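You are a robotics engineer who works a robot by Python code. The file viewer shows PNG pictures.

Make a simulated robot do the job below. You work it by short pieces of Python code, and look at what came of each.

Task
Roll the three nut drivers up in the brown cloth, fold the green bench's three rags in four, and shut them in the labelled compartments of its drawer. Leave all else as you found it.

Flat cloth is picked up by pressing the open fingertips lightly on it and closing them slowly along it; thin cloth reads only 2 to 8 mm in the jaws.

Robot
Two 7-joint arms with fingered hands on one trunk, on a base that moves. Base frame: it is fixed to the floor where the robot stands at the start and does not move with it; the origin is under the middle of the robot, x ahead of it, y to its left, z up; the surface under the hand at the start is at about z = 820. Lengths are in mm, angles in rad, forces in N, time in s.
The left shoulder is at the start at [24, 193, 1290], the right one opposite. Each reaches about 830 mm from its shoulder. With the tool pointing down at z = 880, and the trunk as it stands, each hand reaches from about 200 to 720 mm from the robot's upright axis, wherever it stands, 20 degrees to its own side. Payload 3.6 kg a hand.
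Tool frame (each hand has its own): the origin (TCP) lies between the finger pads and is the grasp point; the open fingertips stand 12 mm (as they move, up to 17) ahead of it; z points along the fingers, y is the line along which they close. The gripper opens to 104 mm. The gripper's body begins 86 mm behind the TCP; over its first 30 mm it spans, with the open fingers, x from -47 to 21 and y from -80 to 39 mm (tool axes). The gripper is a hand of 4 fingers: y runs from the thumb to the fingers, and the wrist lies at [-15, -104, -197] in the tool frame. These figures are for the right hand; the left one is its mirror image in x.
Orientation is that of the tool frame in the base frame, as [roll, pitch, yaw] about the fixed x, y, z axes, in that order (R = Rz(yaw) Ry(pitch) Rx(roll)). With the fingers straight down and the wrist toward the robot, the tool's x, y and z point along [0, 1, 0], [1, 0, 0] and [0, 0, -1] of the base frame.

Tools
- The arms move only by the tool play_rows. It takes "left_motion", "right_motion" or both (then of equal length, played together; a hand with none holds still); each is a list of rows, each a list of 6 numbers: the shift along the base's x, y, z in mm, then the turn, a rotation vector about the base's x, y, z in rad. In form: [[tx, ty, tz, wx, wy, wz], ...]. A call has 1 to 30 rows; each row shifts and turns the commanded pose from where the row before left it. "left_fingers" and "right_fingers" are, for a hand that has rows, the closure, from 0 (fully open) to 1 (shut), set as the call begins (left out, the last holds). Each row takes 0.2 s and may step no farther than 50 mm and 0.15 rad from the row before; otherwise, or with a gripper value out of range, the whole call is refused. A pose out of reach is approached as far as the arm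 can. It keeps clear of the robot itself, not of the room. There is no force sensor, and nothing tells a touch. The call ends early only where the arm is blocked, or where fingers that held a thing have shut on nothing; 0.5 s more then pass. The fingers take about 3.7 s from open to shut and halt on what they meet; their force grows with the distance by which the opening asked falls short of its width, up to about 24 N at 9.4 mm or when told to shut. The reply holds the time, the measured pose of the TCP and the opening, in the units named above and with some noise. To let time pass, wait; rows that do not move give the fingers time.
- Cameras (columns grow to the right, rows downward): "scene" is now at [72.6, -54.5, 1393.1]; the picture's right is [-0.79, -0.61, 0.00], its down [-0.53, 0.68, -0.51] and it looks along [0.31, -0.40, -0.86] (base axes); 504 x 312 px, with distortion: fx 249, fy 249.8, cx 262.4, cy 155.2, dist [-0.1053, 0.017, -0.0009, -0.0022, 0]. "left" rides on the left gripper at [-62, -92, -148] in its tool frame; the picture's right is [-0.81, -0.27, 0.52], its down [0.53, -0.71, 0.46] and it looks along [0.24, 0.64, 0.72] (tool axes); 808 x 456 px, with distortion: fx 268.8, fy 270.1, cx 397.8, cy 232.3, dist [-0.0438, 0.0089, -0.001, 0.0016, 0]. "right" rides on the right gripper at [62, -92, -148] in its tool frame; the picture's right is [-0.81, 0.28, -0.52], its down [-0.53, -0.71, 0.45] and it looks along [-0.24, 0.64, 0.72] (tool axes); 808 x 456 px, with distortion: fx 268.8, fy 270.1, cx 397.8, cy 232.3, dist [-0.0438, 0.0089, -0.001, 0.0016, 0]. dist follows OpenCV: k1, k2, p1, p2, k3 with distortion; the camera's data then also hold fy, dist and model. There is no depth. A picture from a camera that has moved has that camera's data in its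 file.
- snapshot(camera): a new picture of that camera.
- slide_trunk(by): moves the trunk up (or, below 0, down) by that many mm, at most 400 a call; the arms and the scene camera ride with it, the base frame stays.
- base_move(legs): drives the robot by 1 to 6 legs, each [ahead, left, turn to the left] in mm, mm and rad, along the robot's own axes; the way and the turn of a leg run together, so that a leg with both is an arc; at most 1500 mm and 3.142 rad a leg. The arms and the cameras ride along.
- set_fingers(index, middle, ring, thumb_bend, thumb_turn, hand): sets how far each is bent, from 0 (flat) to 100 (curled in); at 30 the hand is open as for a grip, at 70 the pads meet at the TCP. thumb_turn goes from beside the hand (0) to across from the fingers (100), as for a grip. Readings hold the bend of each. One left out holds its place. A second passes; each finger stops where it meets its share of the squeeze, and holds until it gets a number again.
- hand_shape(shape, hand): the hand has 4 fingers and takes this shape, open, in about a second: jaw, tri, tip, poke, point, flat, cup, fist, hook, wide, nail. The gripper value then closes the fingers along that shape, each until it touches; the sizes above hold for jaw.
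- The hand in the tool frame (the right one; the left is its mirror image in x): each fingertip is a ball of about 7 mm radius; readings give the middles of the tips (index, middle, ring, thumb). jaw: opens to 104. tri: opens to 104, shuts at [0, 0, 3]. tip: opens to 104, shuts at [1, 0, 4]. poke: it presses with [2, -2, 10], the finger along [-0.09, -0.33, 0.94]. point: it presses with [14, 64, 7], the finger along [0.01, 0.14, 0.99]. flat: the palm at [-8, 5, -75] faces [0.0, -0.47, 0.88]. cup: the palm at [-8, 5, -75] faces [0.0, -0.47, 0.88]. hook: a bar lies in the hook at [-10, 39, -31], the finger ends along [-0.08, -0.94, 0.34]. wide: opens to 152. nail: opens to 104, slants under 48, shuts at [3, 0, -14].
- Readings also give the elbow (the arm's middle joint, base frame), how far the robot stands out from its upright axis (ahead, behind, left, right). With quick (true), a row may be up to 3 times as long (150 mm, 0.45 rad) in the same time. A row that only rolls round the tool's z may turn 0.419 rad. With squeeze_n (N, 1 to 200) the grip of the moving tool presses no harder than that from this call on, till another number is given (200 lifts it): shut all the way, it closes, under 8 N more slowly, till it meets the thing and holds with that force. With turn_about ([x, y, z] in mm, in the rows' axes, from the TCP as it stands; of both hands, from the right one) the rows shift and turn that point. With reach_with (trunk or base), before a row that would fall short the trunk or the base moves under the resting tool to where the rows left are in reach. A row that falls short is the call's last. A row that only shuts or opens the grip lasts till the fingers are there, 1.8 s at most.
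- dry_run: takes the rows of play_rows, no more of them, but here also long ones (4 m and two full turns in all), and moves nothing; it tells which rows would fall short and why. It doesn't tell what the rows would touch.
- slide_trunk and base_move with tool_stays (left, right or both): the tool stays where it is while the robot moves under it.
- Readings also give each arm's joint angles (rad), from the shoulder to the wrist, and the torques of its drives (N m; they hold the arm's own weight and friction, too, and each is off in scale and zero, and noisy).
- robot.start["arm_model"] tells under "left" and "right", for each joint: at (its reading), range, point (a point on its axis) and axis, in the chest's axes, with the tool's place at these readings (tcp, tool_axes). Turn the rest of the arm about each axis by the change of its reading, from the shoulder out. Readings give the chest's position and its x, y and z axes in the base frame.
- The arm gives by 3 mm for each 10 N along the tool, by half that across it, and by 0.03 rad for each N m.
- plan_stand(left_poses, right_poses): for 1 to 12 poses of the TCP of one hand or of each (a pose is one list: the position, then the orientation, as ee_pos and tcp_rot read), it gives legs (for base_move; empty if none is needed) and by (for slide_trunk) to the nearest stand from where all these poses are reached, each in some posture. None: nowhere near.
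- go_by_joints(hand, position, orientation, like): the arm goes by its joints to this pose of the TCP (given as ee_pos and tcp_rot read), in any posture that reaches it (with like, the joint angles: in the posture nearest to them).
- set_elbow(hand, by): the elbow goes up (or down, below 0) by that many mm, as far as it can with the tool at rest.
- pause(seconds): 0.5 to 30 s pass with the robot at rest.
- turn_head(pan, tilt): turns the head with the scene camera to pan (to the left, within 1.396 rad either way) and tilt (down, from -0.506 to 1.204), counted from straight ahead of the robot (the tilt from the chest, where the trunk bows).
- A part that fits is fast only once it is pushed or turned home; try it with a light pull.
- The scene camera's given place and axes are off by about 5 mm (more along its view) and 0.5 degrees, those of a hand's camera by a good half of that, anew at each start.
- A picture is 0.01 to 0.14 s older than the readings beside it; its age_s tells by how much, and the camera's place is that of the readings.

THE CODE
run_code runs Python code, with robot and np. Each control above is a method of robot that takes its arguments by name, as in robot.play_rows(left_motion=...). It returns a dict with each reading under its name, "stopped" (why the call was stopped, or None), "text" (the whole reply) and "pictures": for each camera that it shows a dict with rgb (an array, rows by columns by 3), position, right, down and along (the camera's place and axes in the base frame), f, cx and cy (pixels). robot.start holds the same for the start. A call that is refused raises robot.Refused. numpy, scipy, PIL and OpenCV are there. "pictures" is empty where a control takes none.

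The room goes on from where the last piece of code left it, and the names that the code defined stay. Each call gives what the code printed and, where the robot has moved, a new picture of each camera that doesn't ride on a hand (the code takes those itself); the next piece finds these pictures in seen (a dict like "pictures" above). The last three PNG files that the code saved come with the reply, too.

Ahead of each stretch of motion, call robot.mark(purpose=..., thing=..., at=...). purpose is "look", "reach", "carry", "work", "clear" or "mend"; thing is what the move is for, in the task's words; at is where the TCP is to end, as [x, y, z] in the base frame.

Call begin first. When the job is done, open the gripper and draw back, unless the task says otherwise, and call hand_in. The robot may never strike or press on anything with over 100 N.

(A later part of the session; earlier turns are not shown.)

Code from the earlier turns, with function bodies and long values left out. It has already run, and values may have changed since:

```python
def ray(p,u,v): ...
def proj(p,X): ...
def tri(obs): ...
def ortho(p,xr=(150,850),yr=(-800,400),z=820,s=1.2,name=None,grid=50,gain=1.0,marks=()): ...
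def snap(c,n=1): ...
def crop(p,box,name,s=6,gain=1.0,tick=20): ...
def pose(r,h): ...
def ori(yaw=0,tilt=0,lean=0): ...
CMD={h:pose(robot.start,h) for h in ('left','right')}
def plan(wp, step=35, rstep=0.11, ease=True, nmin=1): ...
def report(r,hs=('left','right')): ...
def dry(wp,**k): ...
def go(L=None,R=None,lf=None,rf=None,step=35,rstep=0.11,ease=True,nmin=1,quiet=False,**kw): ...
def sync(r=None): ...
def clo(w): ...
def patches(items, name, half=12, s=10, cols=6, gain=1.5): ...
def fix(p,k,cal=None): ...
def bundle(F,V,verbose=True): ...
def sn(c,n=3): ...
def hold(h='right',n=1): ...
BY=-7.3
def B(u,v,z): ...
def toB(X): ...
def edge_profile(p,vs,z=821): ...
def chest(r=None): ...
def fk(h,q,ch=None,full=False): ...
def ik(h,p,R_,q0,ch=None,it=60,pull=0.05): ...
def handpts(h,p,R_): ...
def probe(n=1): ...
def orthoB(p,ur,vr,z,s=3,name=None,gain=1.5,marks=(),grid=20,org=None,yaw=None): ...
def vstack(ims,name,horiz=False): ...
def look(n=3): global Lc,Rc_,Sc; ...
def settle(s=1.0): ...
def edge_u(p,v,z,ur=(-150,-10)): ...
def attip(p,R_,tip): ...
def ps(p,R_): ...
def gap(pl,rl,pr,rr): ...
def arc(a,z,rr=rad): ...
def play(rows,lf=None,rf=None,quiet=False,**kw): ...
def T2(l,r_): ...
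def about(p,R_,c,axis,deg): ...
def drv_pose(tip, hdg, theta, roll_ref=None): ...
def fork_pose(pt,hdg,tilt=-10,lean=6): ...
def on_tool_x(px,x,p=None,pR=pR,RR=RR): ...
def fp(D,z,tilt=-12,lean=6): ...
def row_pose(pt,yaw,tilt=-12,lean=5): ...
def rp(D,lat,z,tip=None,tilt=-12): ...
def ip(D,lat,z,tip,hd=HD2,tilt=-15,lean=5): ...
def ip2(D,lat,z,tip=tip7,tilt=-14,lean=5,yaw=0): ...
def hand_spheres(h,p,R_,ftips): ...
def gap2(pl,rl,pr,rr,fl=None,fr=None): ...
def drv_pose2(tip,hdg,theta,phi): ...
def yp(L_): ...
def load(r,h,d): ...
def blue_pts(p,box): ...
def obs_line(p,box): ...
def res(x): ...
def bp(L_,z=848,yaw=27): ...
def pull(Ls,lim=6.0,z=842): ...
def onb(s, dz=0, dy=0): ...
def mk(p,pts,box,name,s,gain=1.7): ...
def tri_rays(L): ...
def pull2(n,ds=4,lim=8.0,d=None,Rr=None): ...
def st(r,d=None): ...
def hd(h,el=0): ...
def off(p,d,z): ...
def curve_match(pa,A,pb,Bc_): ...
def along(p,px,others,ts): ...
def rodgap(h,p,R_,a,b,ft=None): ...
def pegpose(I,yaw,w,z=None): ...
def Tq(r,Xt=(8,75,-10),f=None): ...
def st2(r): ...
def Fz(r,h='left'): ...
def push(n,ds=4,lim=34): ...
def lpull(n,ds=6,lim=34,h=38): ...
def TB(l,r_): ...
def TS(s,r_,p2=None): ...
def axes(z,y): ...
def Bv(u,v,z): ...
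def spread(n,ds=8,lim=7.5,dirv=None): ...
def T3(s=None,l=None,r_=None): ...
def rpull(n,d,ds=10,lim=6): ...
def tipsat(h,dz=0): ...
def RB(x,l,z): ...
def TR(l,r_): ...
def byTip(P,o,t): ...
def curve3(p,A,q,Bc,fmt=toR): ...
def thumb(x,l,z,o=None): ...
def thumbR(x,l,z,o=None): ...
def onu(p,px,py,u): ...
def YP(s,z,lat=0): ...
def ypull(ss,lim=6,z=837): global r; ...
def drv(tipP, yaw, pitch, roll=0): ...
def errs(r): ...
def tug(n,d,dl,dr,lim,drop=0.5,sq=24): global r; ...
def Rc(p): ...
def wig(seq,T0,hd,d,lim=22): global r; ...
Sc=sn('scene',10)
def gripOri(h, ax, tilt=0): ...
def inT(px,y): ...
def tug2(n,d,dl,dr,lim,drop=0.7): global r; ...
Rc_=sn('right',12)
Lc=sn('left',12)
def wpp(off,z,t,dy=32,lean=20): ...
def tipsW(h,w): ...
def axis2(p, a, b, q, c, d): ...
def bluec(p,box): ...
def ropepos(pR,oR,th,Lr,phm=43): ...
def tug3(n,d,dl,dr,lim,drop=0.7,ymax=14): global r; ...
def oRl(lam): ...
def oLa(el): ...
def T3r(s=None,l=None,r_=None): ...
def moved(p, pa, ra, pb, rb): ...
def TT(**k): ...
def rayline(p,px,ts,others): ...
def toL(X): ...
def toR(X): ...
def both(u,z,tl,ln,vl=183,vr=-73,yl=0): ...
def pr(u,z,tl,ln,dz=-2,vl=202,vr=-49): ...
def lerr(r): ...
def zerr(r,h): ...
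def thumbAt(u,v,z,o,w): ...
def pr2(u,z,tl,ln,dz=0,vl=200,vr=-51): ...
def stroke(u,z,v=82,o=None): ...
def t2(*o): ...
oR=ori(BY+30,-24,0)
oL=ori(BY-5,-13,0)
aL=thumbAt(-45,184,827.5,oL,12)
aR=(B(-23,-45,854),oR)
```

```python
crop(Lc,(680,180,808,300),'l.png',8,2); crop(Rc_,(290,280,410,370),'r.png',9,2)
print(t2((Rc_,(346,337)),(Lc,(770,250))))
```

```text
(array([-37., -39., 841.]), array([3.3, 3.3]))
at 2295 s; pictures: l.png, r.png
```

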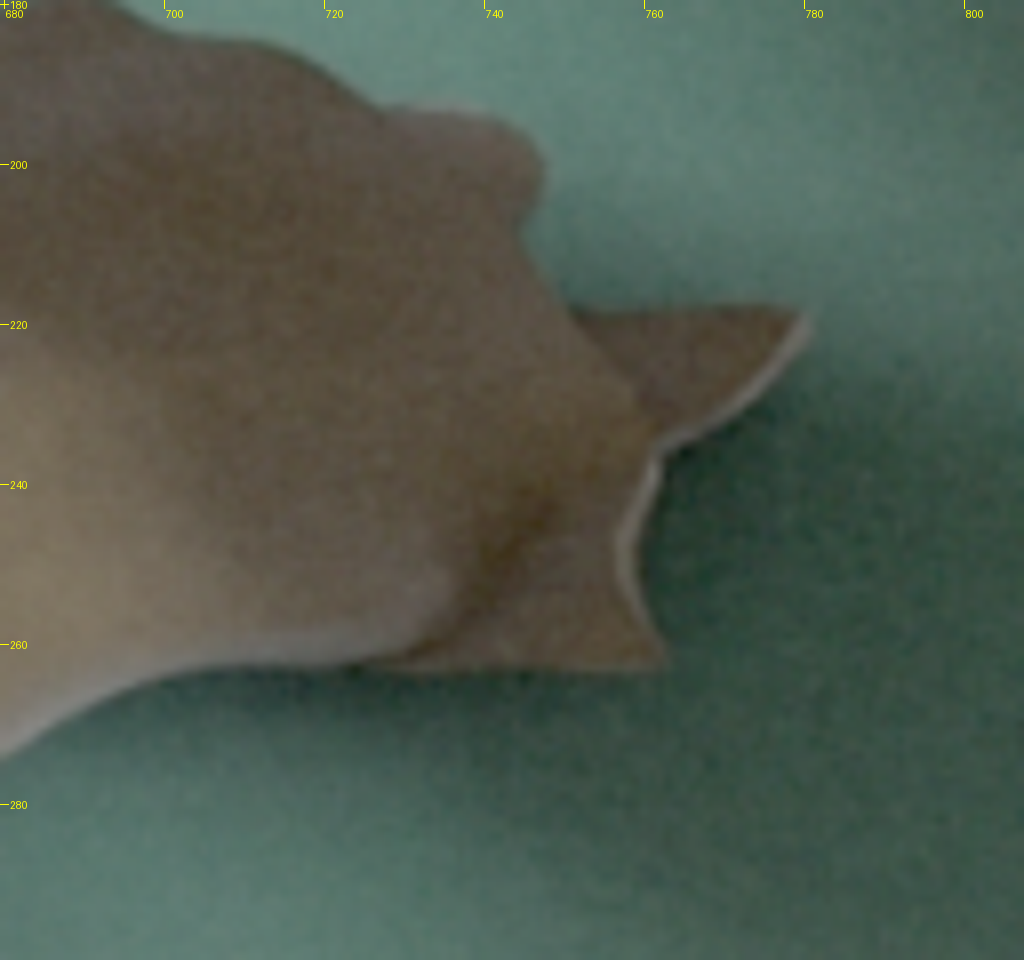

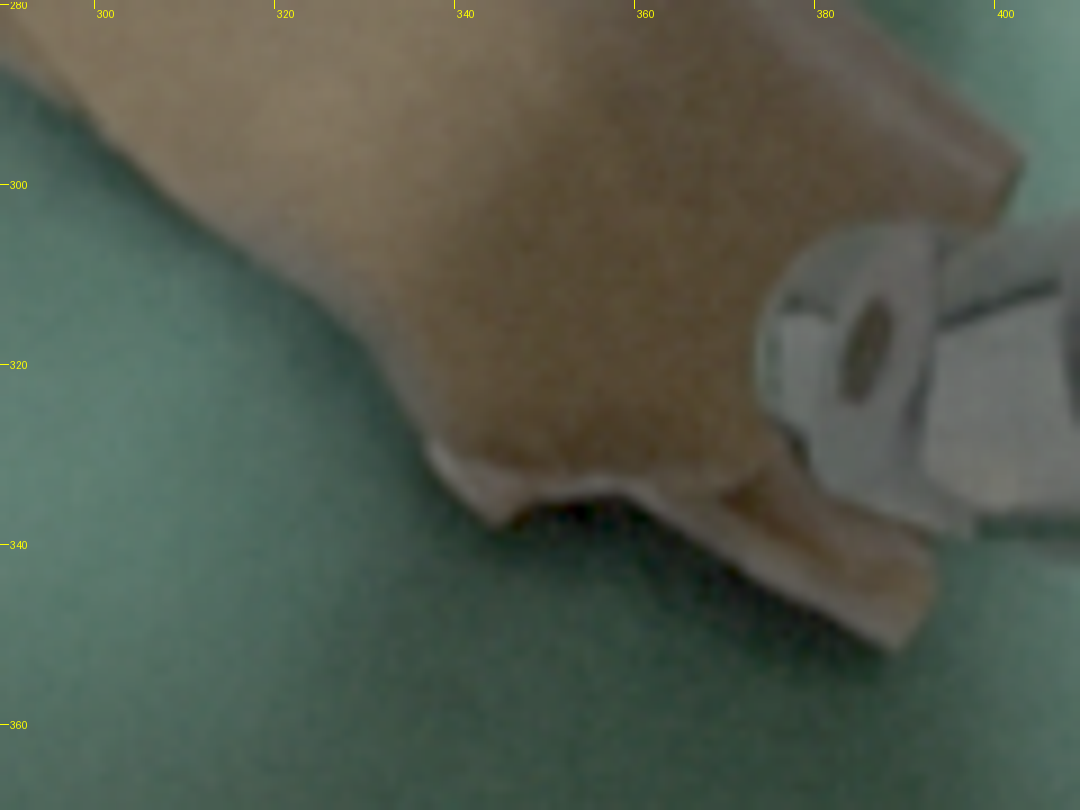

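```python
print(t2((Rc_,(345,337)),(Lc,(762,262))), t2((Rc_,(337,329)),(Lc,(730,261))), t2((Rc_,(358,333)),(Lc,(761,236))))
oR=ori(BY+18,-36,0)
a1=thumbAt(-55,-43,832,oR,34); a2=thumbAt(-33,-37,830,oR,34)
print(toB(a1[0]),toB(a2[0]))
d_=dry({'right':[a1,a2]},step=[12,5])
if 'every row' in d_['text']:
    robot.mark(purpose='reach',thing='brown cloth',at=a2[0].tolist())
    r=go(R=[(a1[0]+[-3,0,22],oR),a1,a2],step=[12,8,5])
    look(4)
    crop(Lc,(660,150,808,300),'l.png',7,2); crop(Rc_,(290,200,470,340),'r.png',6,1.9)
```

```text
(array([-37., -37., 835.]), array([0.5, 0.5])) (array([-28., -30., 827.]), array([0.4, 0.4])) (array([-27., -47., 839.]), array([3.3, 3.3]))
[-36.81939071 -37.09276195 848.73170597] [-14.81939071 -31.09276195 846.73170597]
dry 11 every row is in reach
right fingertips at the last pose, as now bent (base frame): [[490.0, -31.0, 858.0], [493.0, -48.0, 858.0], [494.0, -64.0, 862.0], [451.0, -45.0, 830.0]]
right pos [469.2 -41.1 847. ] err [-0.   0.5  0.3] rerr [0.2 0.  0.1] w 34.2 bend [57.0, 57.0, 57.0, 57.0, 100.0] elbow [306.0, -327.0, 1114.0]
["right joints allow a turn about the tool's z of: [2.793, -1.92]"]
at 2304 s; pictures: scene, l.png, r.png
```

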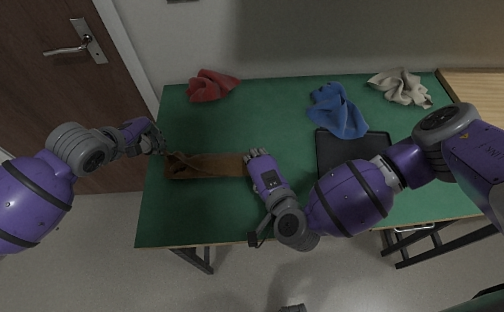

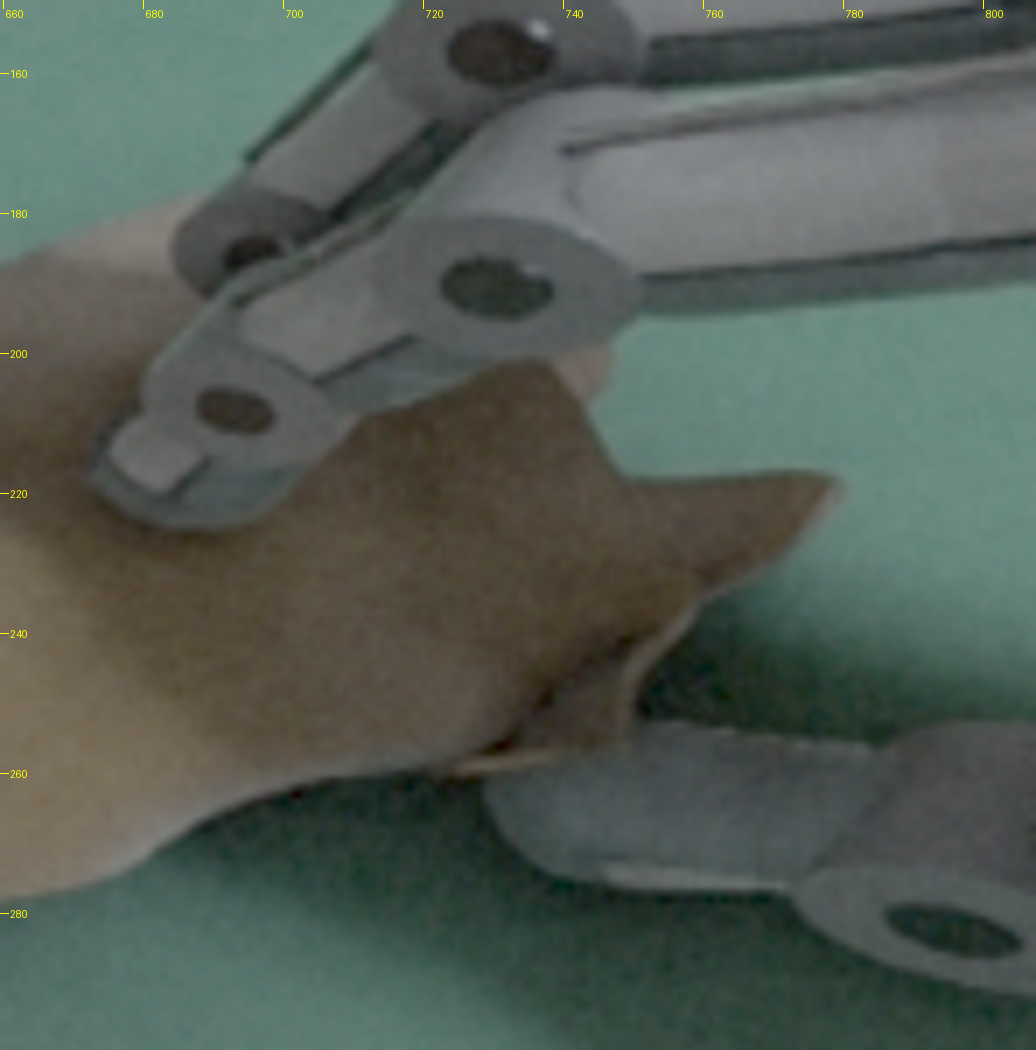

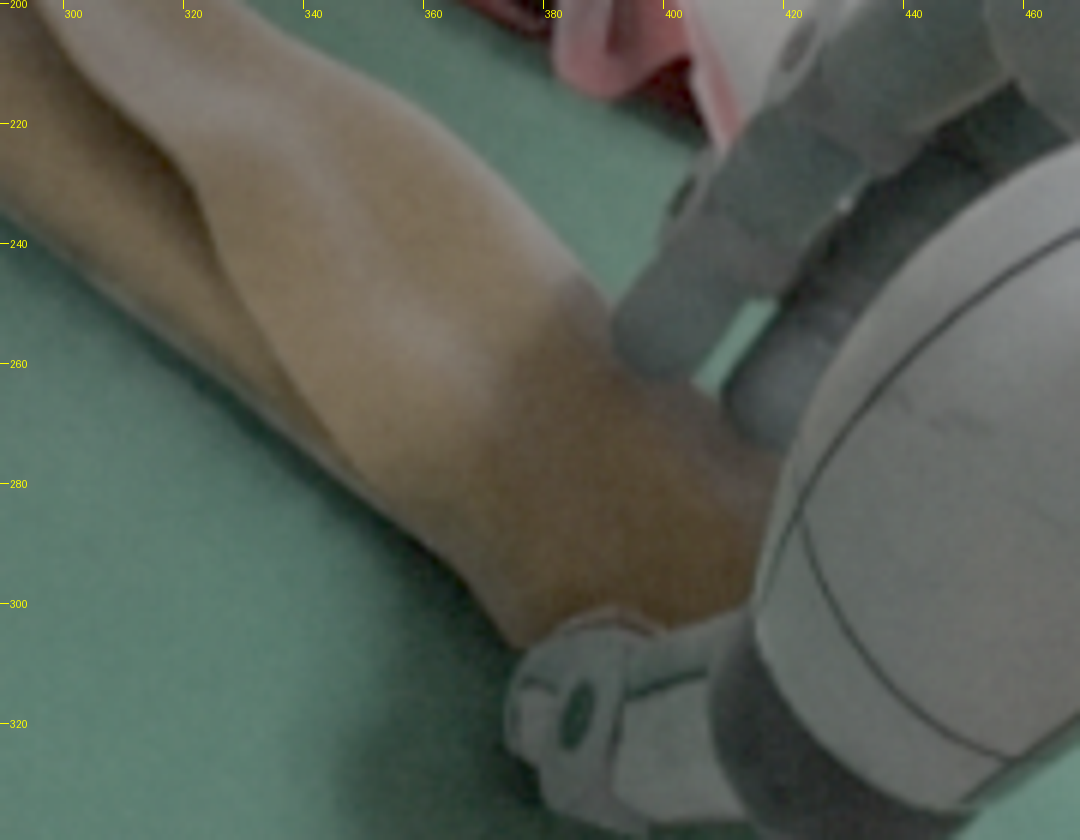

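```python
robot.mark(purpose='mend',thing='brown cloth',at=B(-12,-38,875).tolist())
a=thumbAt(-30,-37,834,oR,14)
r=go(R=[a],nmin=6,step=3,rf=clo(12),squeeze_n=8)
a=thumbAt(-29,-37,836,oR,1)
r=go(R=[a],nmin=6,step=3,rf=1,squeeze_n=18)
r=go(R=[(B(-14,-38,872),ori(BY+12,-26,4))],step=7)
look(4)
crop(Lc,(340,130,808,400),'l.png',3,1.9); crop(Rc_,(70,130,470,400),'r.png',3,1.9)
```

```text
right pos [464.5 -42.9 845.2] err [0.2 0.5 0.3] rerr [0.2 0.  0.1] w 10.6 bend [69.0, 67.0, 70.0, 67.0, 100.0] elbow [304.0, -328.0, 1112.0]
["right joints allow a turn about the tool's z of: [2.793, -1.92]"]
right pos [460.7 -43.5 843.3] err [0.6 1.  0.3] rerr [0.2 0.  0.1] w 3.9 bend [70.0, 70.0, 71.0, 70.0, 100.0] elbow [302.0, -329.0, 1110.0]
["right joints allow a turn about the tool's z of: [2.618, -1.92]"]
right pos [469.7 -48.7 871.6] err [ 0.5 -0.2 -0.4] rerr [-0.1 -0.1  0.2] w 1.7 bend [70.0, 70.0, 71.0, 73.0, 100.0] elbow [313.0, -345.0, 1140.0]
["right joints allow a turn about the tool's z of: [2.094, -5.76]"]
at 2310 s; pictures: scene, l.png, r.png
```

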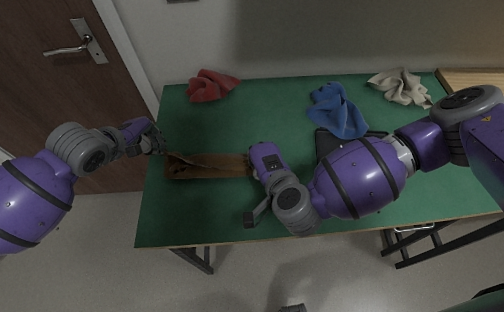

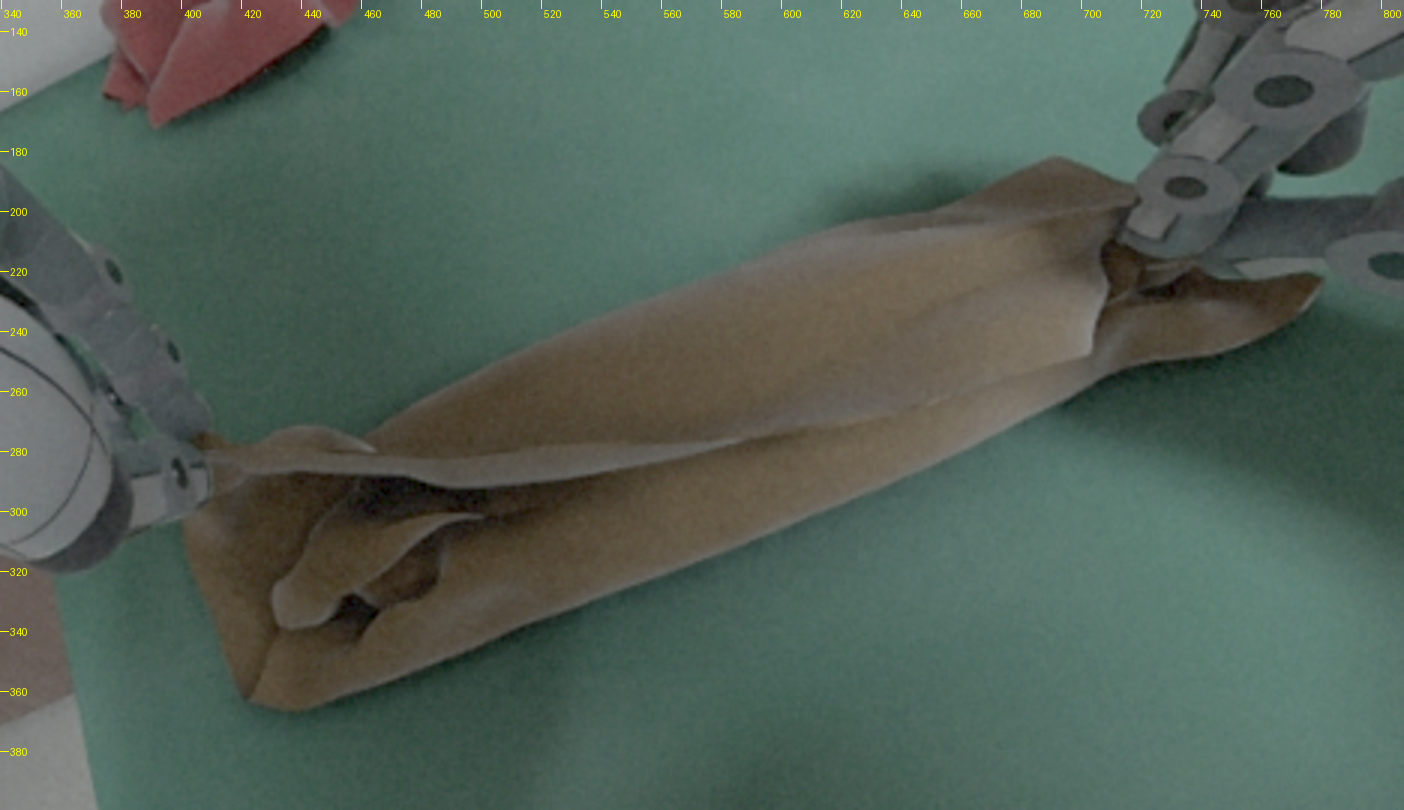

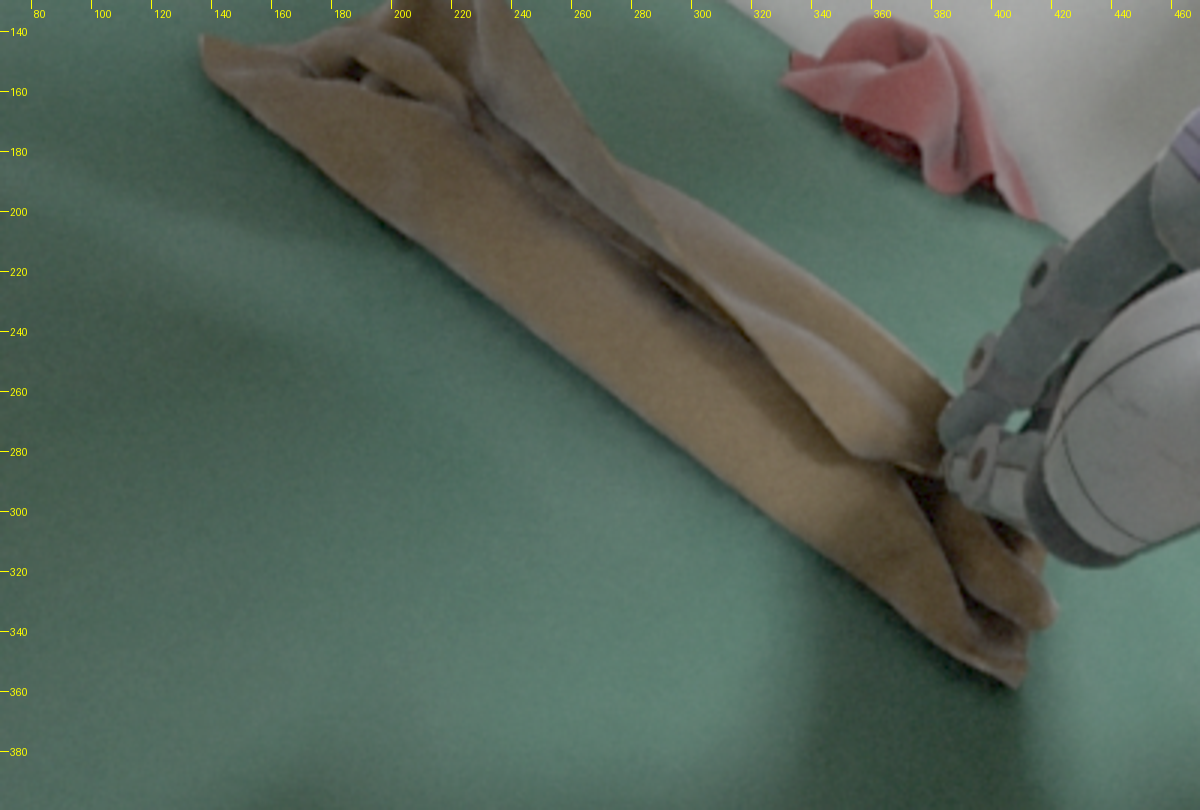

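```python
robot.mark(purpose='mend',thing='brown cloth',at=B(85,196,895).tolist())
Lp=[(B(35,193,904),ori(BY,-4,-13)),(B(58,195,905),ori(BY,-2,-14)),(B(88,196,890),ori(BY,0,-14))]
Rp=[(B(15,-42,897),ori(BY+6,-14,10)),(B(55,-47,905),ori(BY,-4,14)),(B(95,-49,892),ori(BY,0,14))]
d_=dry({'left':Lp,'right':Rp},step=12)
if 'every row' in d_['text']:
    r=go(L=Lp,R=Rp,step=12)
    look(4)
    crop(Lc,(380,170,808,456),'l.png',3,1.9); crop(Rc_,(30,170,470,456),'r.png',3,1.9); orthoB(Sc,(-60,140),(-110,260),835,3,'s.png')
```

```text
dry 12 every row is in reach
left fingertips at the last pose, as now bent (base frame): [[609.0, 163.0, 888.0], [605.0, 180.0, 885.0], [605.0, 196.0, 883.0], [596.0, 170.0, 890.0]]
right fingertips at the last pose, as now bent (base frame): [[584.0, -66.0, 890.0], [583.0, -84.0, 887.0], [577.0, -99.0, 886.0], [574.0, -71.0, 892.0]]
left pos [601.  170.2 890.5] err [ 0.9 -0.4  0.5] rerr [-0.1 -0.  -0.3] w 1.1 bend [68.0, 71.0, 71.0, 70.0, 100.0] elbow [250.0, 380.0, 1100.9]
right pos [576.  -72.3 892. ] err [0.1 1.  0. ] rerr [ 0.2 -0.3  0.3] w 1.7 bend [70.0, 70.0, 71.0, 73.0, 100.0] elbow [340.0, -350.0, 1206.0]
["left joints allow a turn about the tool's z of: [1.396, -2.269]", "right joints allow a turn about the tool's z of: [2.269, -2.269]"]
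at 2313 s; pictures: scene, l.png, r.png, s.png
```

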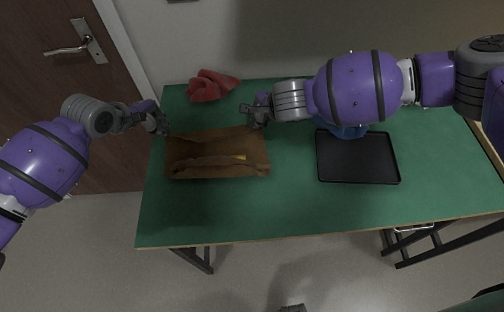

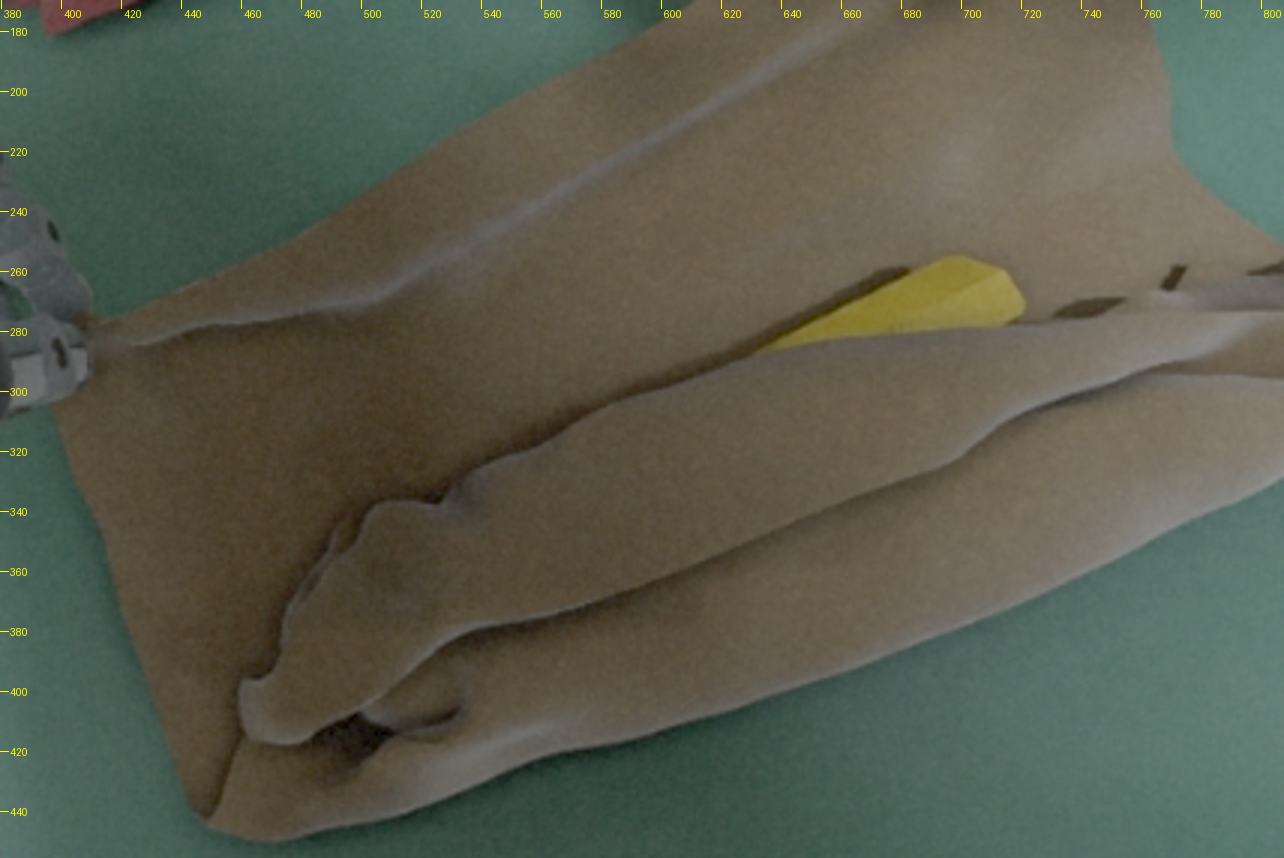

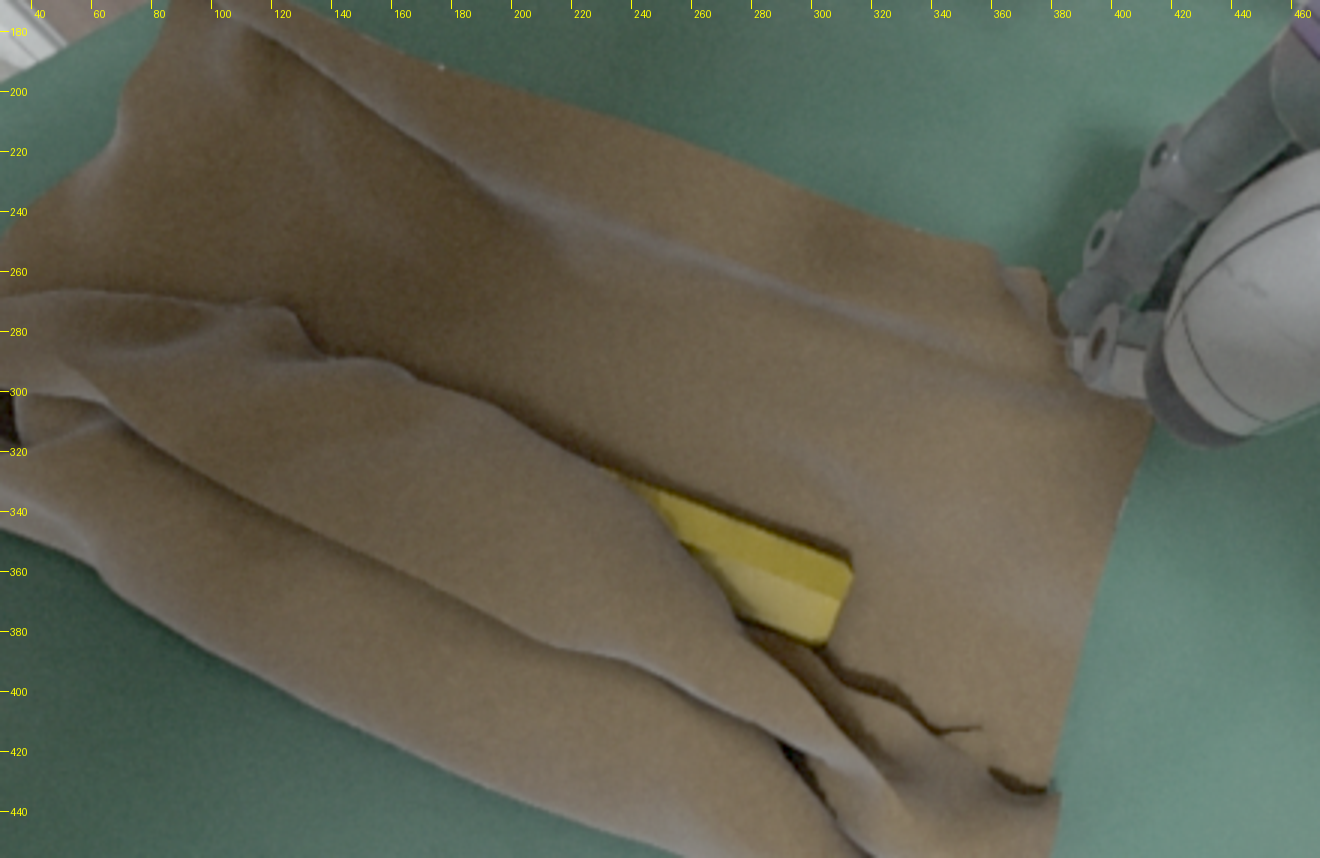

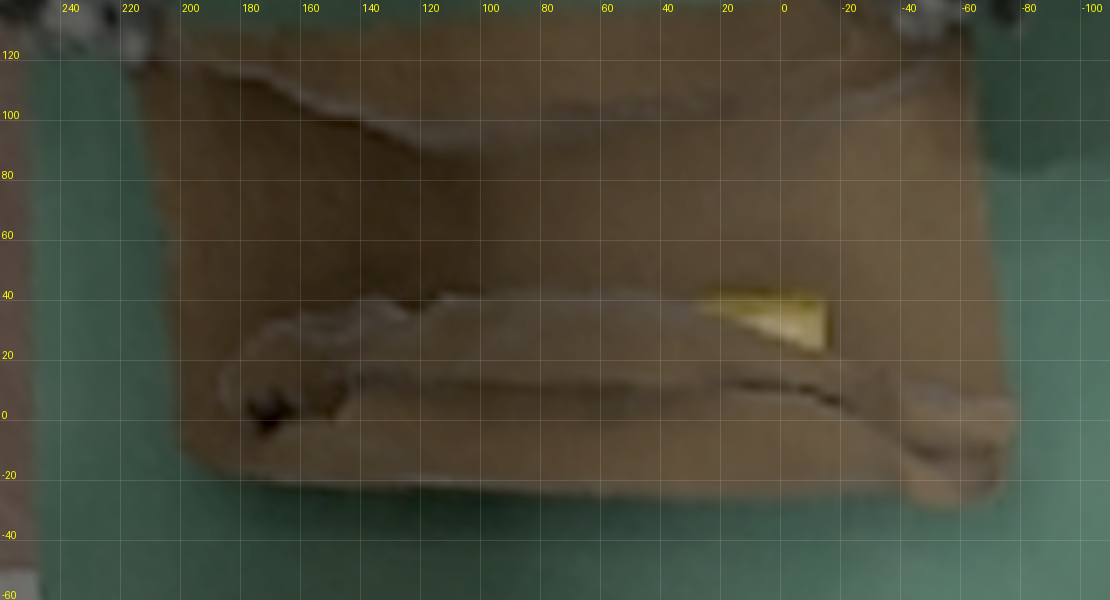

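```python
robot.mark(purpose='mend',thing='brown cloth',at=B(128,198,836).tolist())
Lp=[(B(110,197,866),ori(BY,0,-11)),(B(124,198,836),ori(BY,0,-8))]
Rp=[(B(113,-50,866),ori(BY,0,11)),(B(124,-51,836),ori(BY,0,8))]
d_=dry({'left':Lp,'right':Rp},step=12)
if 'every row' in d_['text']:
    r=go(L=Lp,R=Rp,step=12,quiet=True)
    r=go(L=[(B(130,200,838),ori(BY,0,-8))],R=[(B(130,-53,838),ori(BY,0,8))],step=2,nmin=5,lf=clo(26),rf=clo(26),quiet=True)
    robot.mark(purpose='reach',thing='brown cloth',at=B(20,185,900).tolist())
    r=go(L=[(B(130,205,880),ori(BY,-2,-8)),(B(25,190,905),ori(BY,-5,-8))],R=[(B(130,-58,880),ori(BY,-2,8)),(B(15,-55,905),ori(BY,-5,8))],step=[12,25])
    look(4)
    crop(Lc,(380,150,808,400),'l.png',3,1.9); crop(Rc_,(30,150,470,400),'r.png',3,1.9); orthoB(Sc,(-60,180),(-110,260),835,3,'s.png')
```

```text
dry 7 every row is in reach
left fingertips at the last pose, as now bent (base frame): [[645.0, 161.0, 833.0], [641.0, 178.0, 832.0], [641.0, 194.0, 831.0], [632.0, 168.0, 835.0]]
right fingertips at the last pose, as now bent (base frame): [[612.0, -72.0, 833.0], [611.0, -90.0, 832.0], [605.0, -105.0, 832.0], [603.0, -77.0, 835.0]]
left pos [537.6 172.6 905. ] err [ 0.8 -0.1 -0. ] rerr [-0.1 -0.   0.1] w 26.3 bend [60.0, 60.0, 60.0, 60.0, 100.0] elbow [201.0, 415.0, 1102.0]
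right pos [496.  -68.8 904.9] err [ 0.2  0.3 -0.1] rerr [ 0.1 -0.1  0. ] w 25.8 bend [60.0, 60.0, 60.0, 60.0, 100.0] elbow [333.0, -359.0, 1202.0]
["left joints allow a turn about the tool's z of: [3.316, -2.443]", "right joints allow a turn about the tool's z of: [1.571, -6.283]"]
at 2319 s; pictures: scene, l.png, r.png, s.png
```

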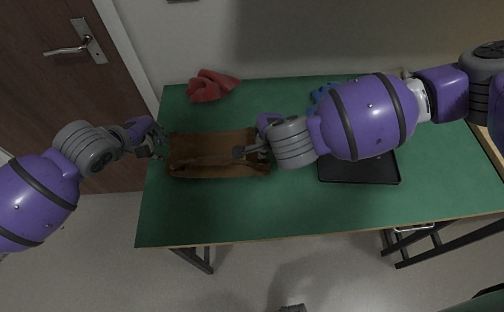

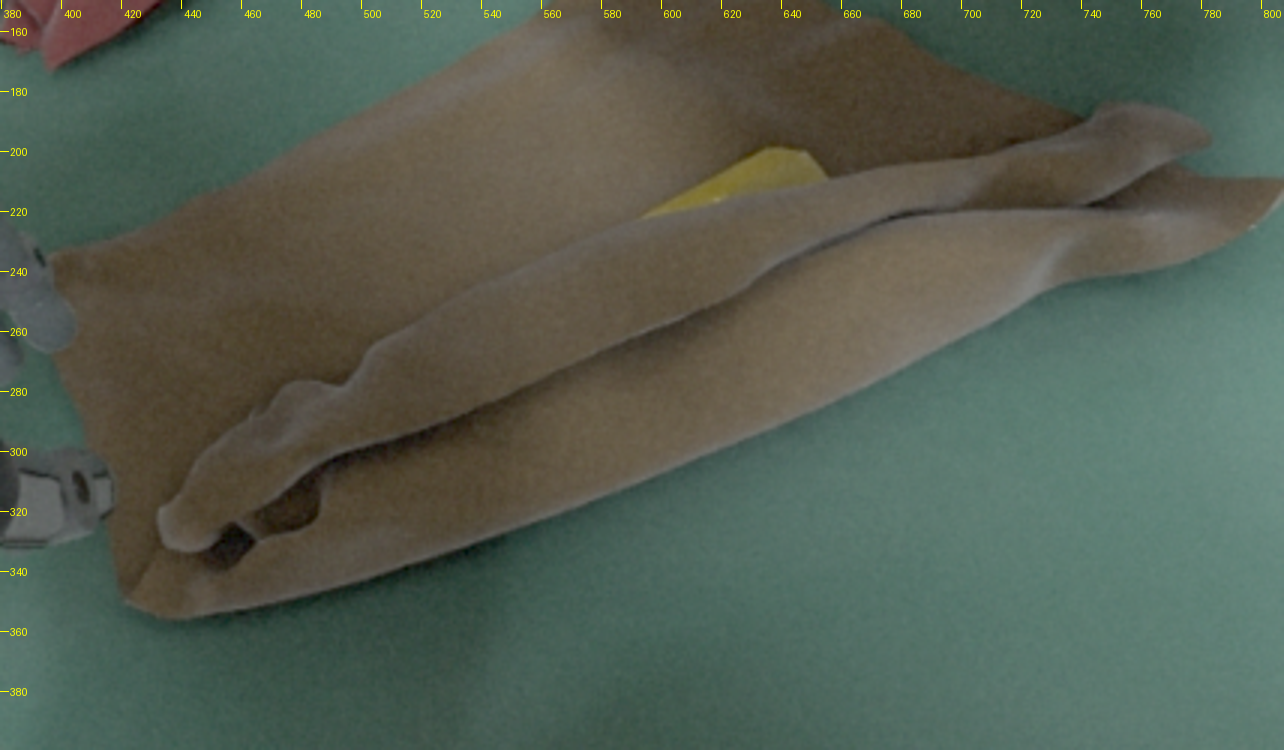

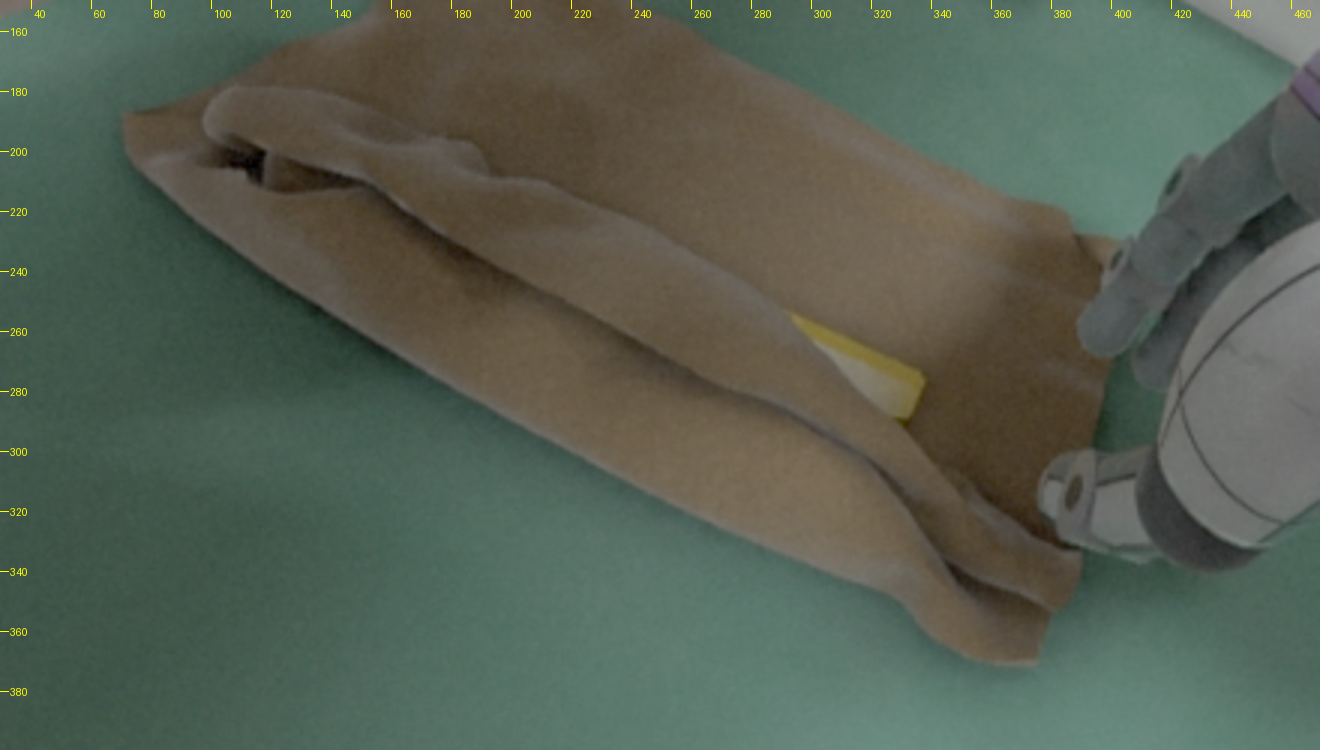

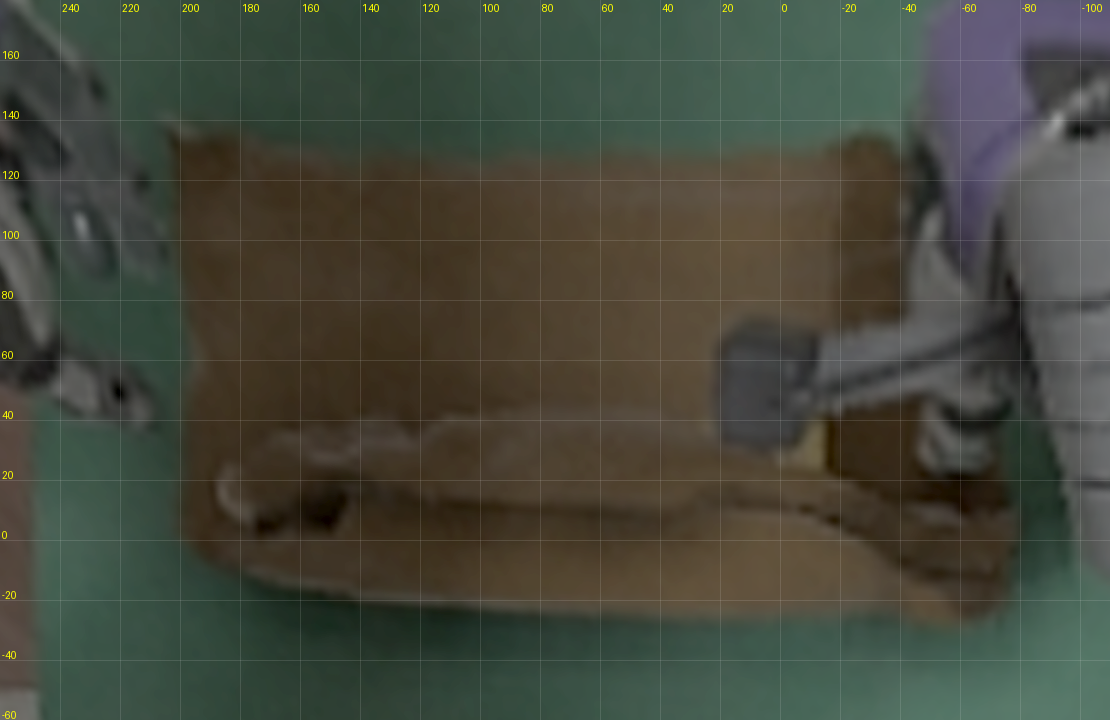

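```python
print('L end',t2((Lc,(434,322)),(Rc_,(99,188))))
print('L lip',t2((Lc,(465,322)),(Rc_,(118,199))))
print('L bump',t2((Lc,(480,278)),(Rc_,(183,198))))
print('R end near',t2((Lc,(782,195)),(Rc_,(381,352))))
print('R end far',t2((Lc,(752,186)),(Rc_,(388,336))))
print('R lip',t2((Lc,(748,214)),(Rc_,(349,340))))
print('mid lip',t2((Lc,(630,243)),(Rc_,(272,279))))
crop(Lc,(410,250,530,370),'l.png',8,2.1); crop(Rc_,(290,270,410,390),'r.png',8,2.1)
```

```text
L end (array([ 19., 185., 834.]), array([2.4, 2.4]))
L lip (array([  9., 160., 842.]), array([1.9, 1.9]))
L bump (array([ 40., 133., 837.]), array([0.9, 0.9]))
R end near (array([ -4., -77., 832.]), array([0.4, 0.4]))
R end far (array([ 14., -81., 825.]), array([0.2, 0.2]))
R lip (array([ -8., -47., 837.]), array([0.4, 0.4]))
mid lip (array([  5.,  29., 848.]), array([0., 0.]))
at 2319 s; pictures: l.png, r.png
```

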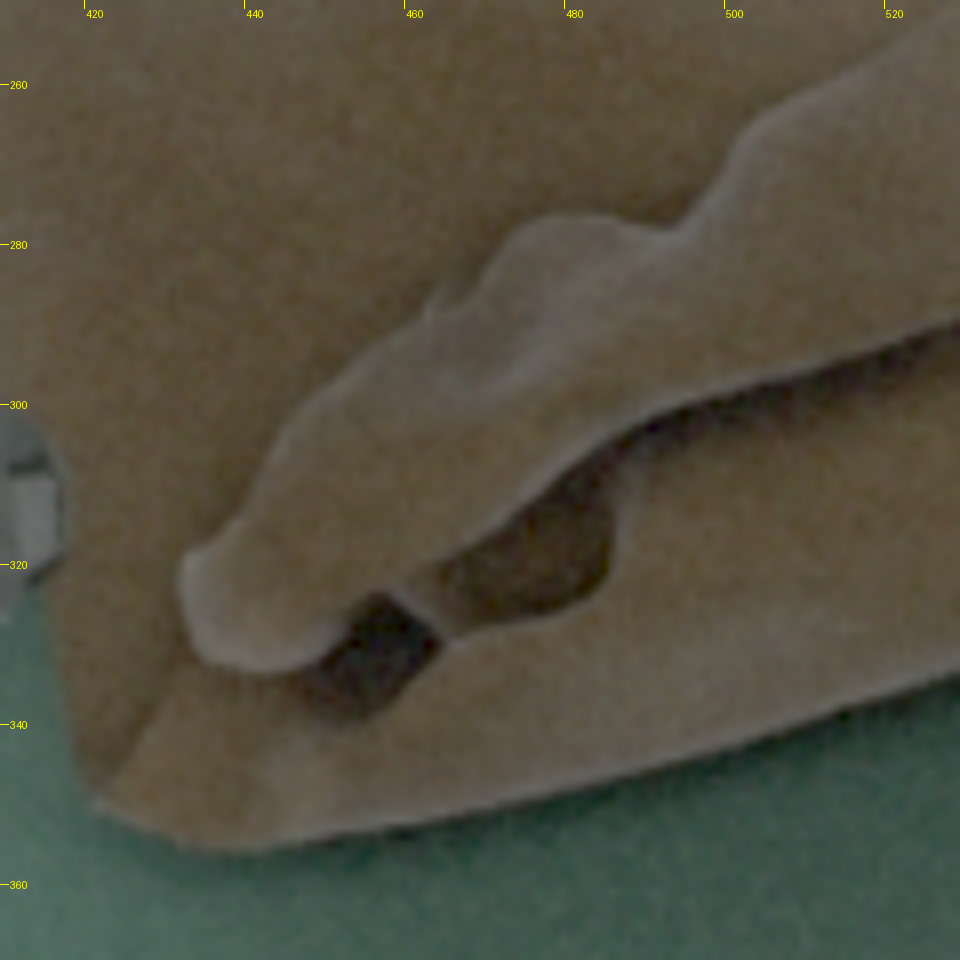

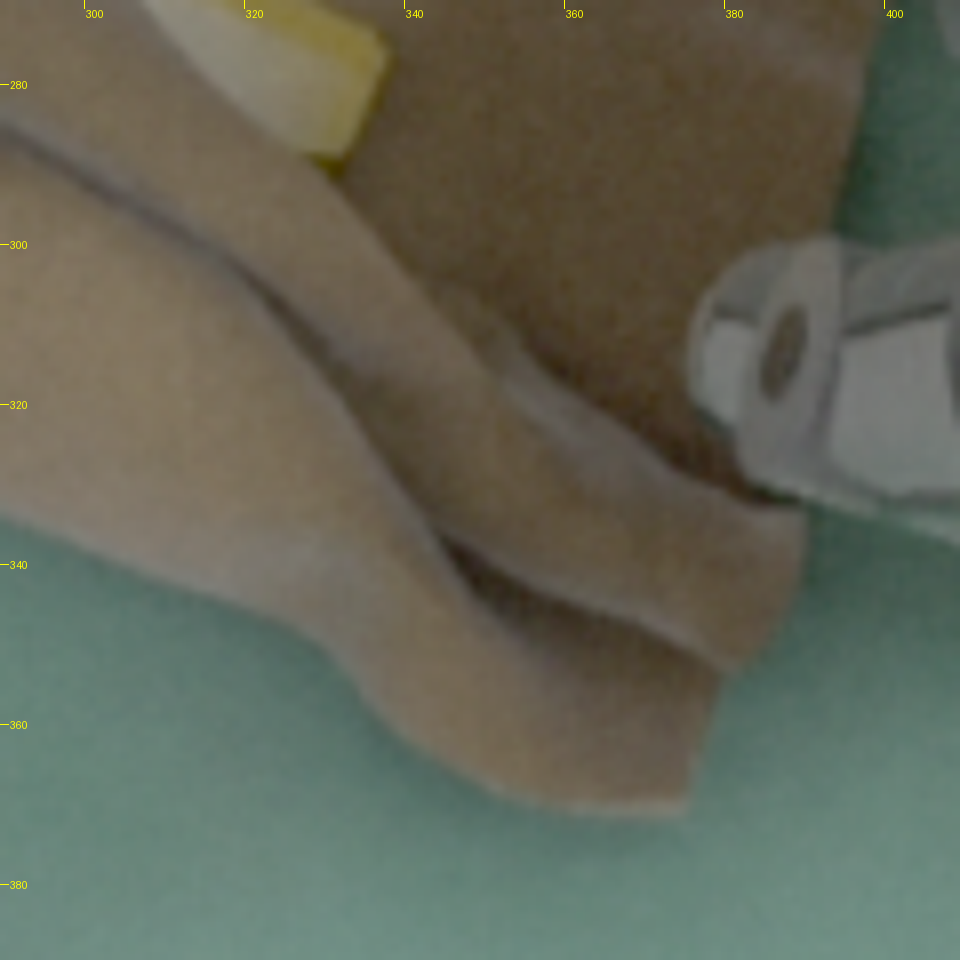

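```python
oL=ori(BY,6,-3); oR=ori(BY,7,3)
aL=thumbAt(0,177,836,oL,26); aR=thumbAt(-12,-61,835.5,oR,22); print(toB(aL[0]),toB(aR[0]))
Lp=[(aL[0]+[0,0,22],oL),aL]; Rp=[(aR[0]+[0,0,22],oR),aR]
d_=dry({'left':Lp,'right':Rp},step=[14,6]); print(gap2(*aL,*aR))
if 'every row' in d_['text']:
    robot.mark(purpose='reach',thing='brown cloth',at=aL[0].tolist())
    r=go(L=Lp,R=Rp,step=[14,6],lf=clo(26),rf=clo(22))
    look(4)
    crop(Lc,(340,200,520,340),'l.png',6,2.1); crop(Rc_,(290,200,470,340),'r.png',6,2.1)
    print([np.round(toB(t)) for t in tipsat('left')],[np.round(toB(t)) for t in tipsat('right')])
```

```text
[ 21.42340236 177.1203727  836.05780929] [  7.43605608 -61.1203727  835.42764925]
dry 9 every row is in reach
left fingertips at the last pose, as now bent (base frame): [[551.0, 152.0, 831.0], [553.0, 169.0, 830.0], [556.0, 186.0, 833.0], [512.0, 163.0, 836.0]]
right fingertips at the last pose, as now bent (base frame): [[507.0, -70.0, 830.0], [505.0, -87.0, 829.0], [503.0, -103.0, 832.0], [466.0, -71.0, 835.0]]
(np.float64(86.4), 28, 28)
left pos [532.5 160.9 836.2] err [0.8 0.5 0.1] rerr [0.  0.1 0.1] w 26.3 bend [60.0, 60.0, 60.0, 60.0, 100.0] elbow [229.0, 375.0, 1079.0]
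right pos [487.7 -73.5 835.9] err [0.2 0.7 0.5] rerr [ 0.1 -0.1  0.3] w 22.4 bend [62.0, 61.0, 62.0, 61.0, 100.0] elbow [341.0, -334.0, 1183.0]
["left joints allow a turn about the tool's z of: [1.92, -2.443]", "right joints allow a turn about the tool's z of: [2.443, -1.222]"]
[array([ 41., 171., 830.]), array([ 41., 188., 829.]), array([ 41., 204., 832.]), array([  0., 177., 835.])] [array([ 25., -55., 830.]), array([ 25., -71., 829.]), array([ 25., -88., 832.]), array([-12., -61., 834.])]
at 2322 s; pictures: scene, l.png, r.png
```

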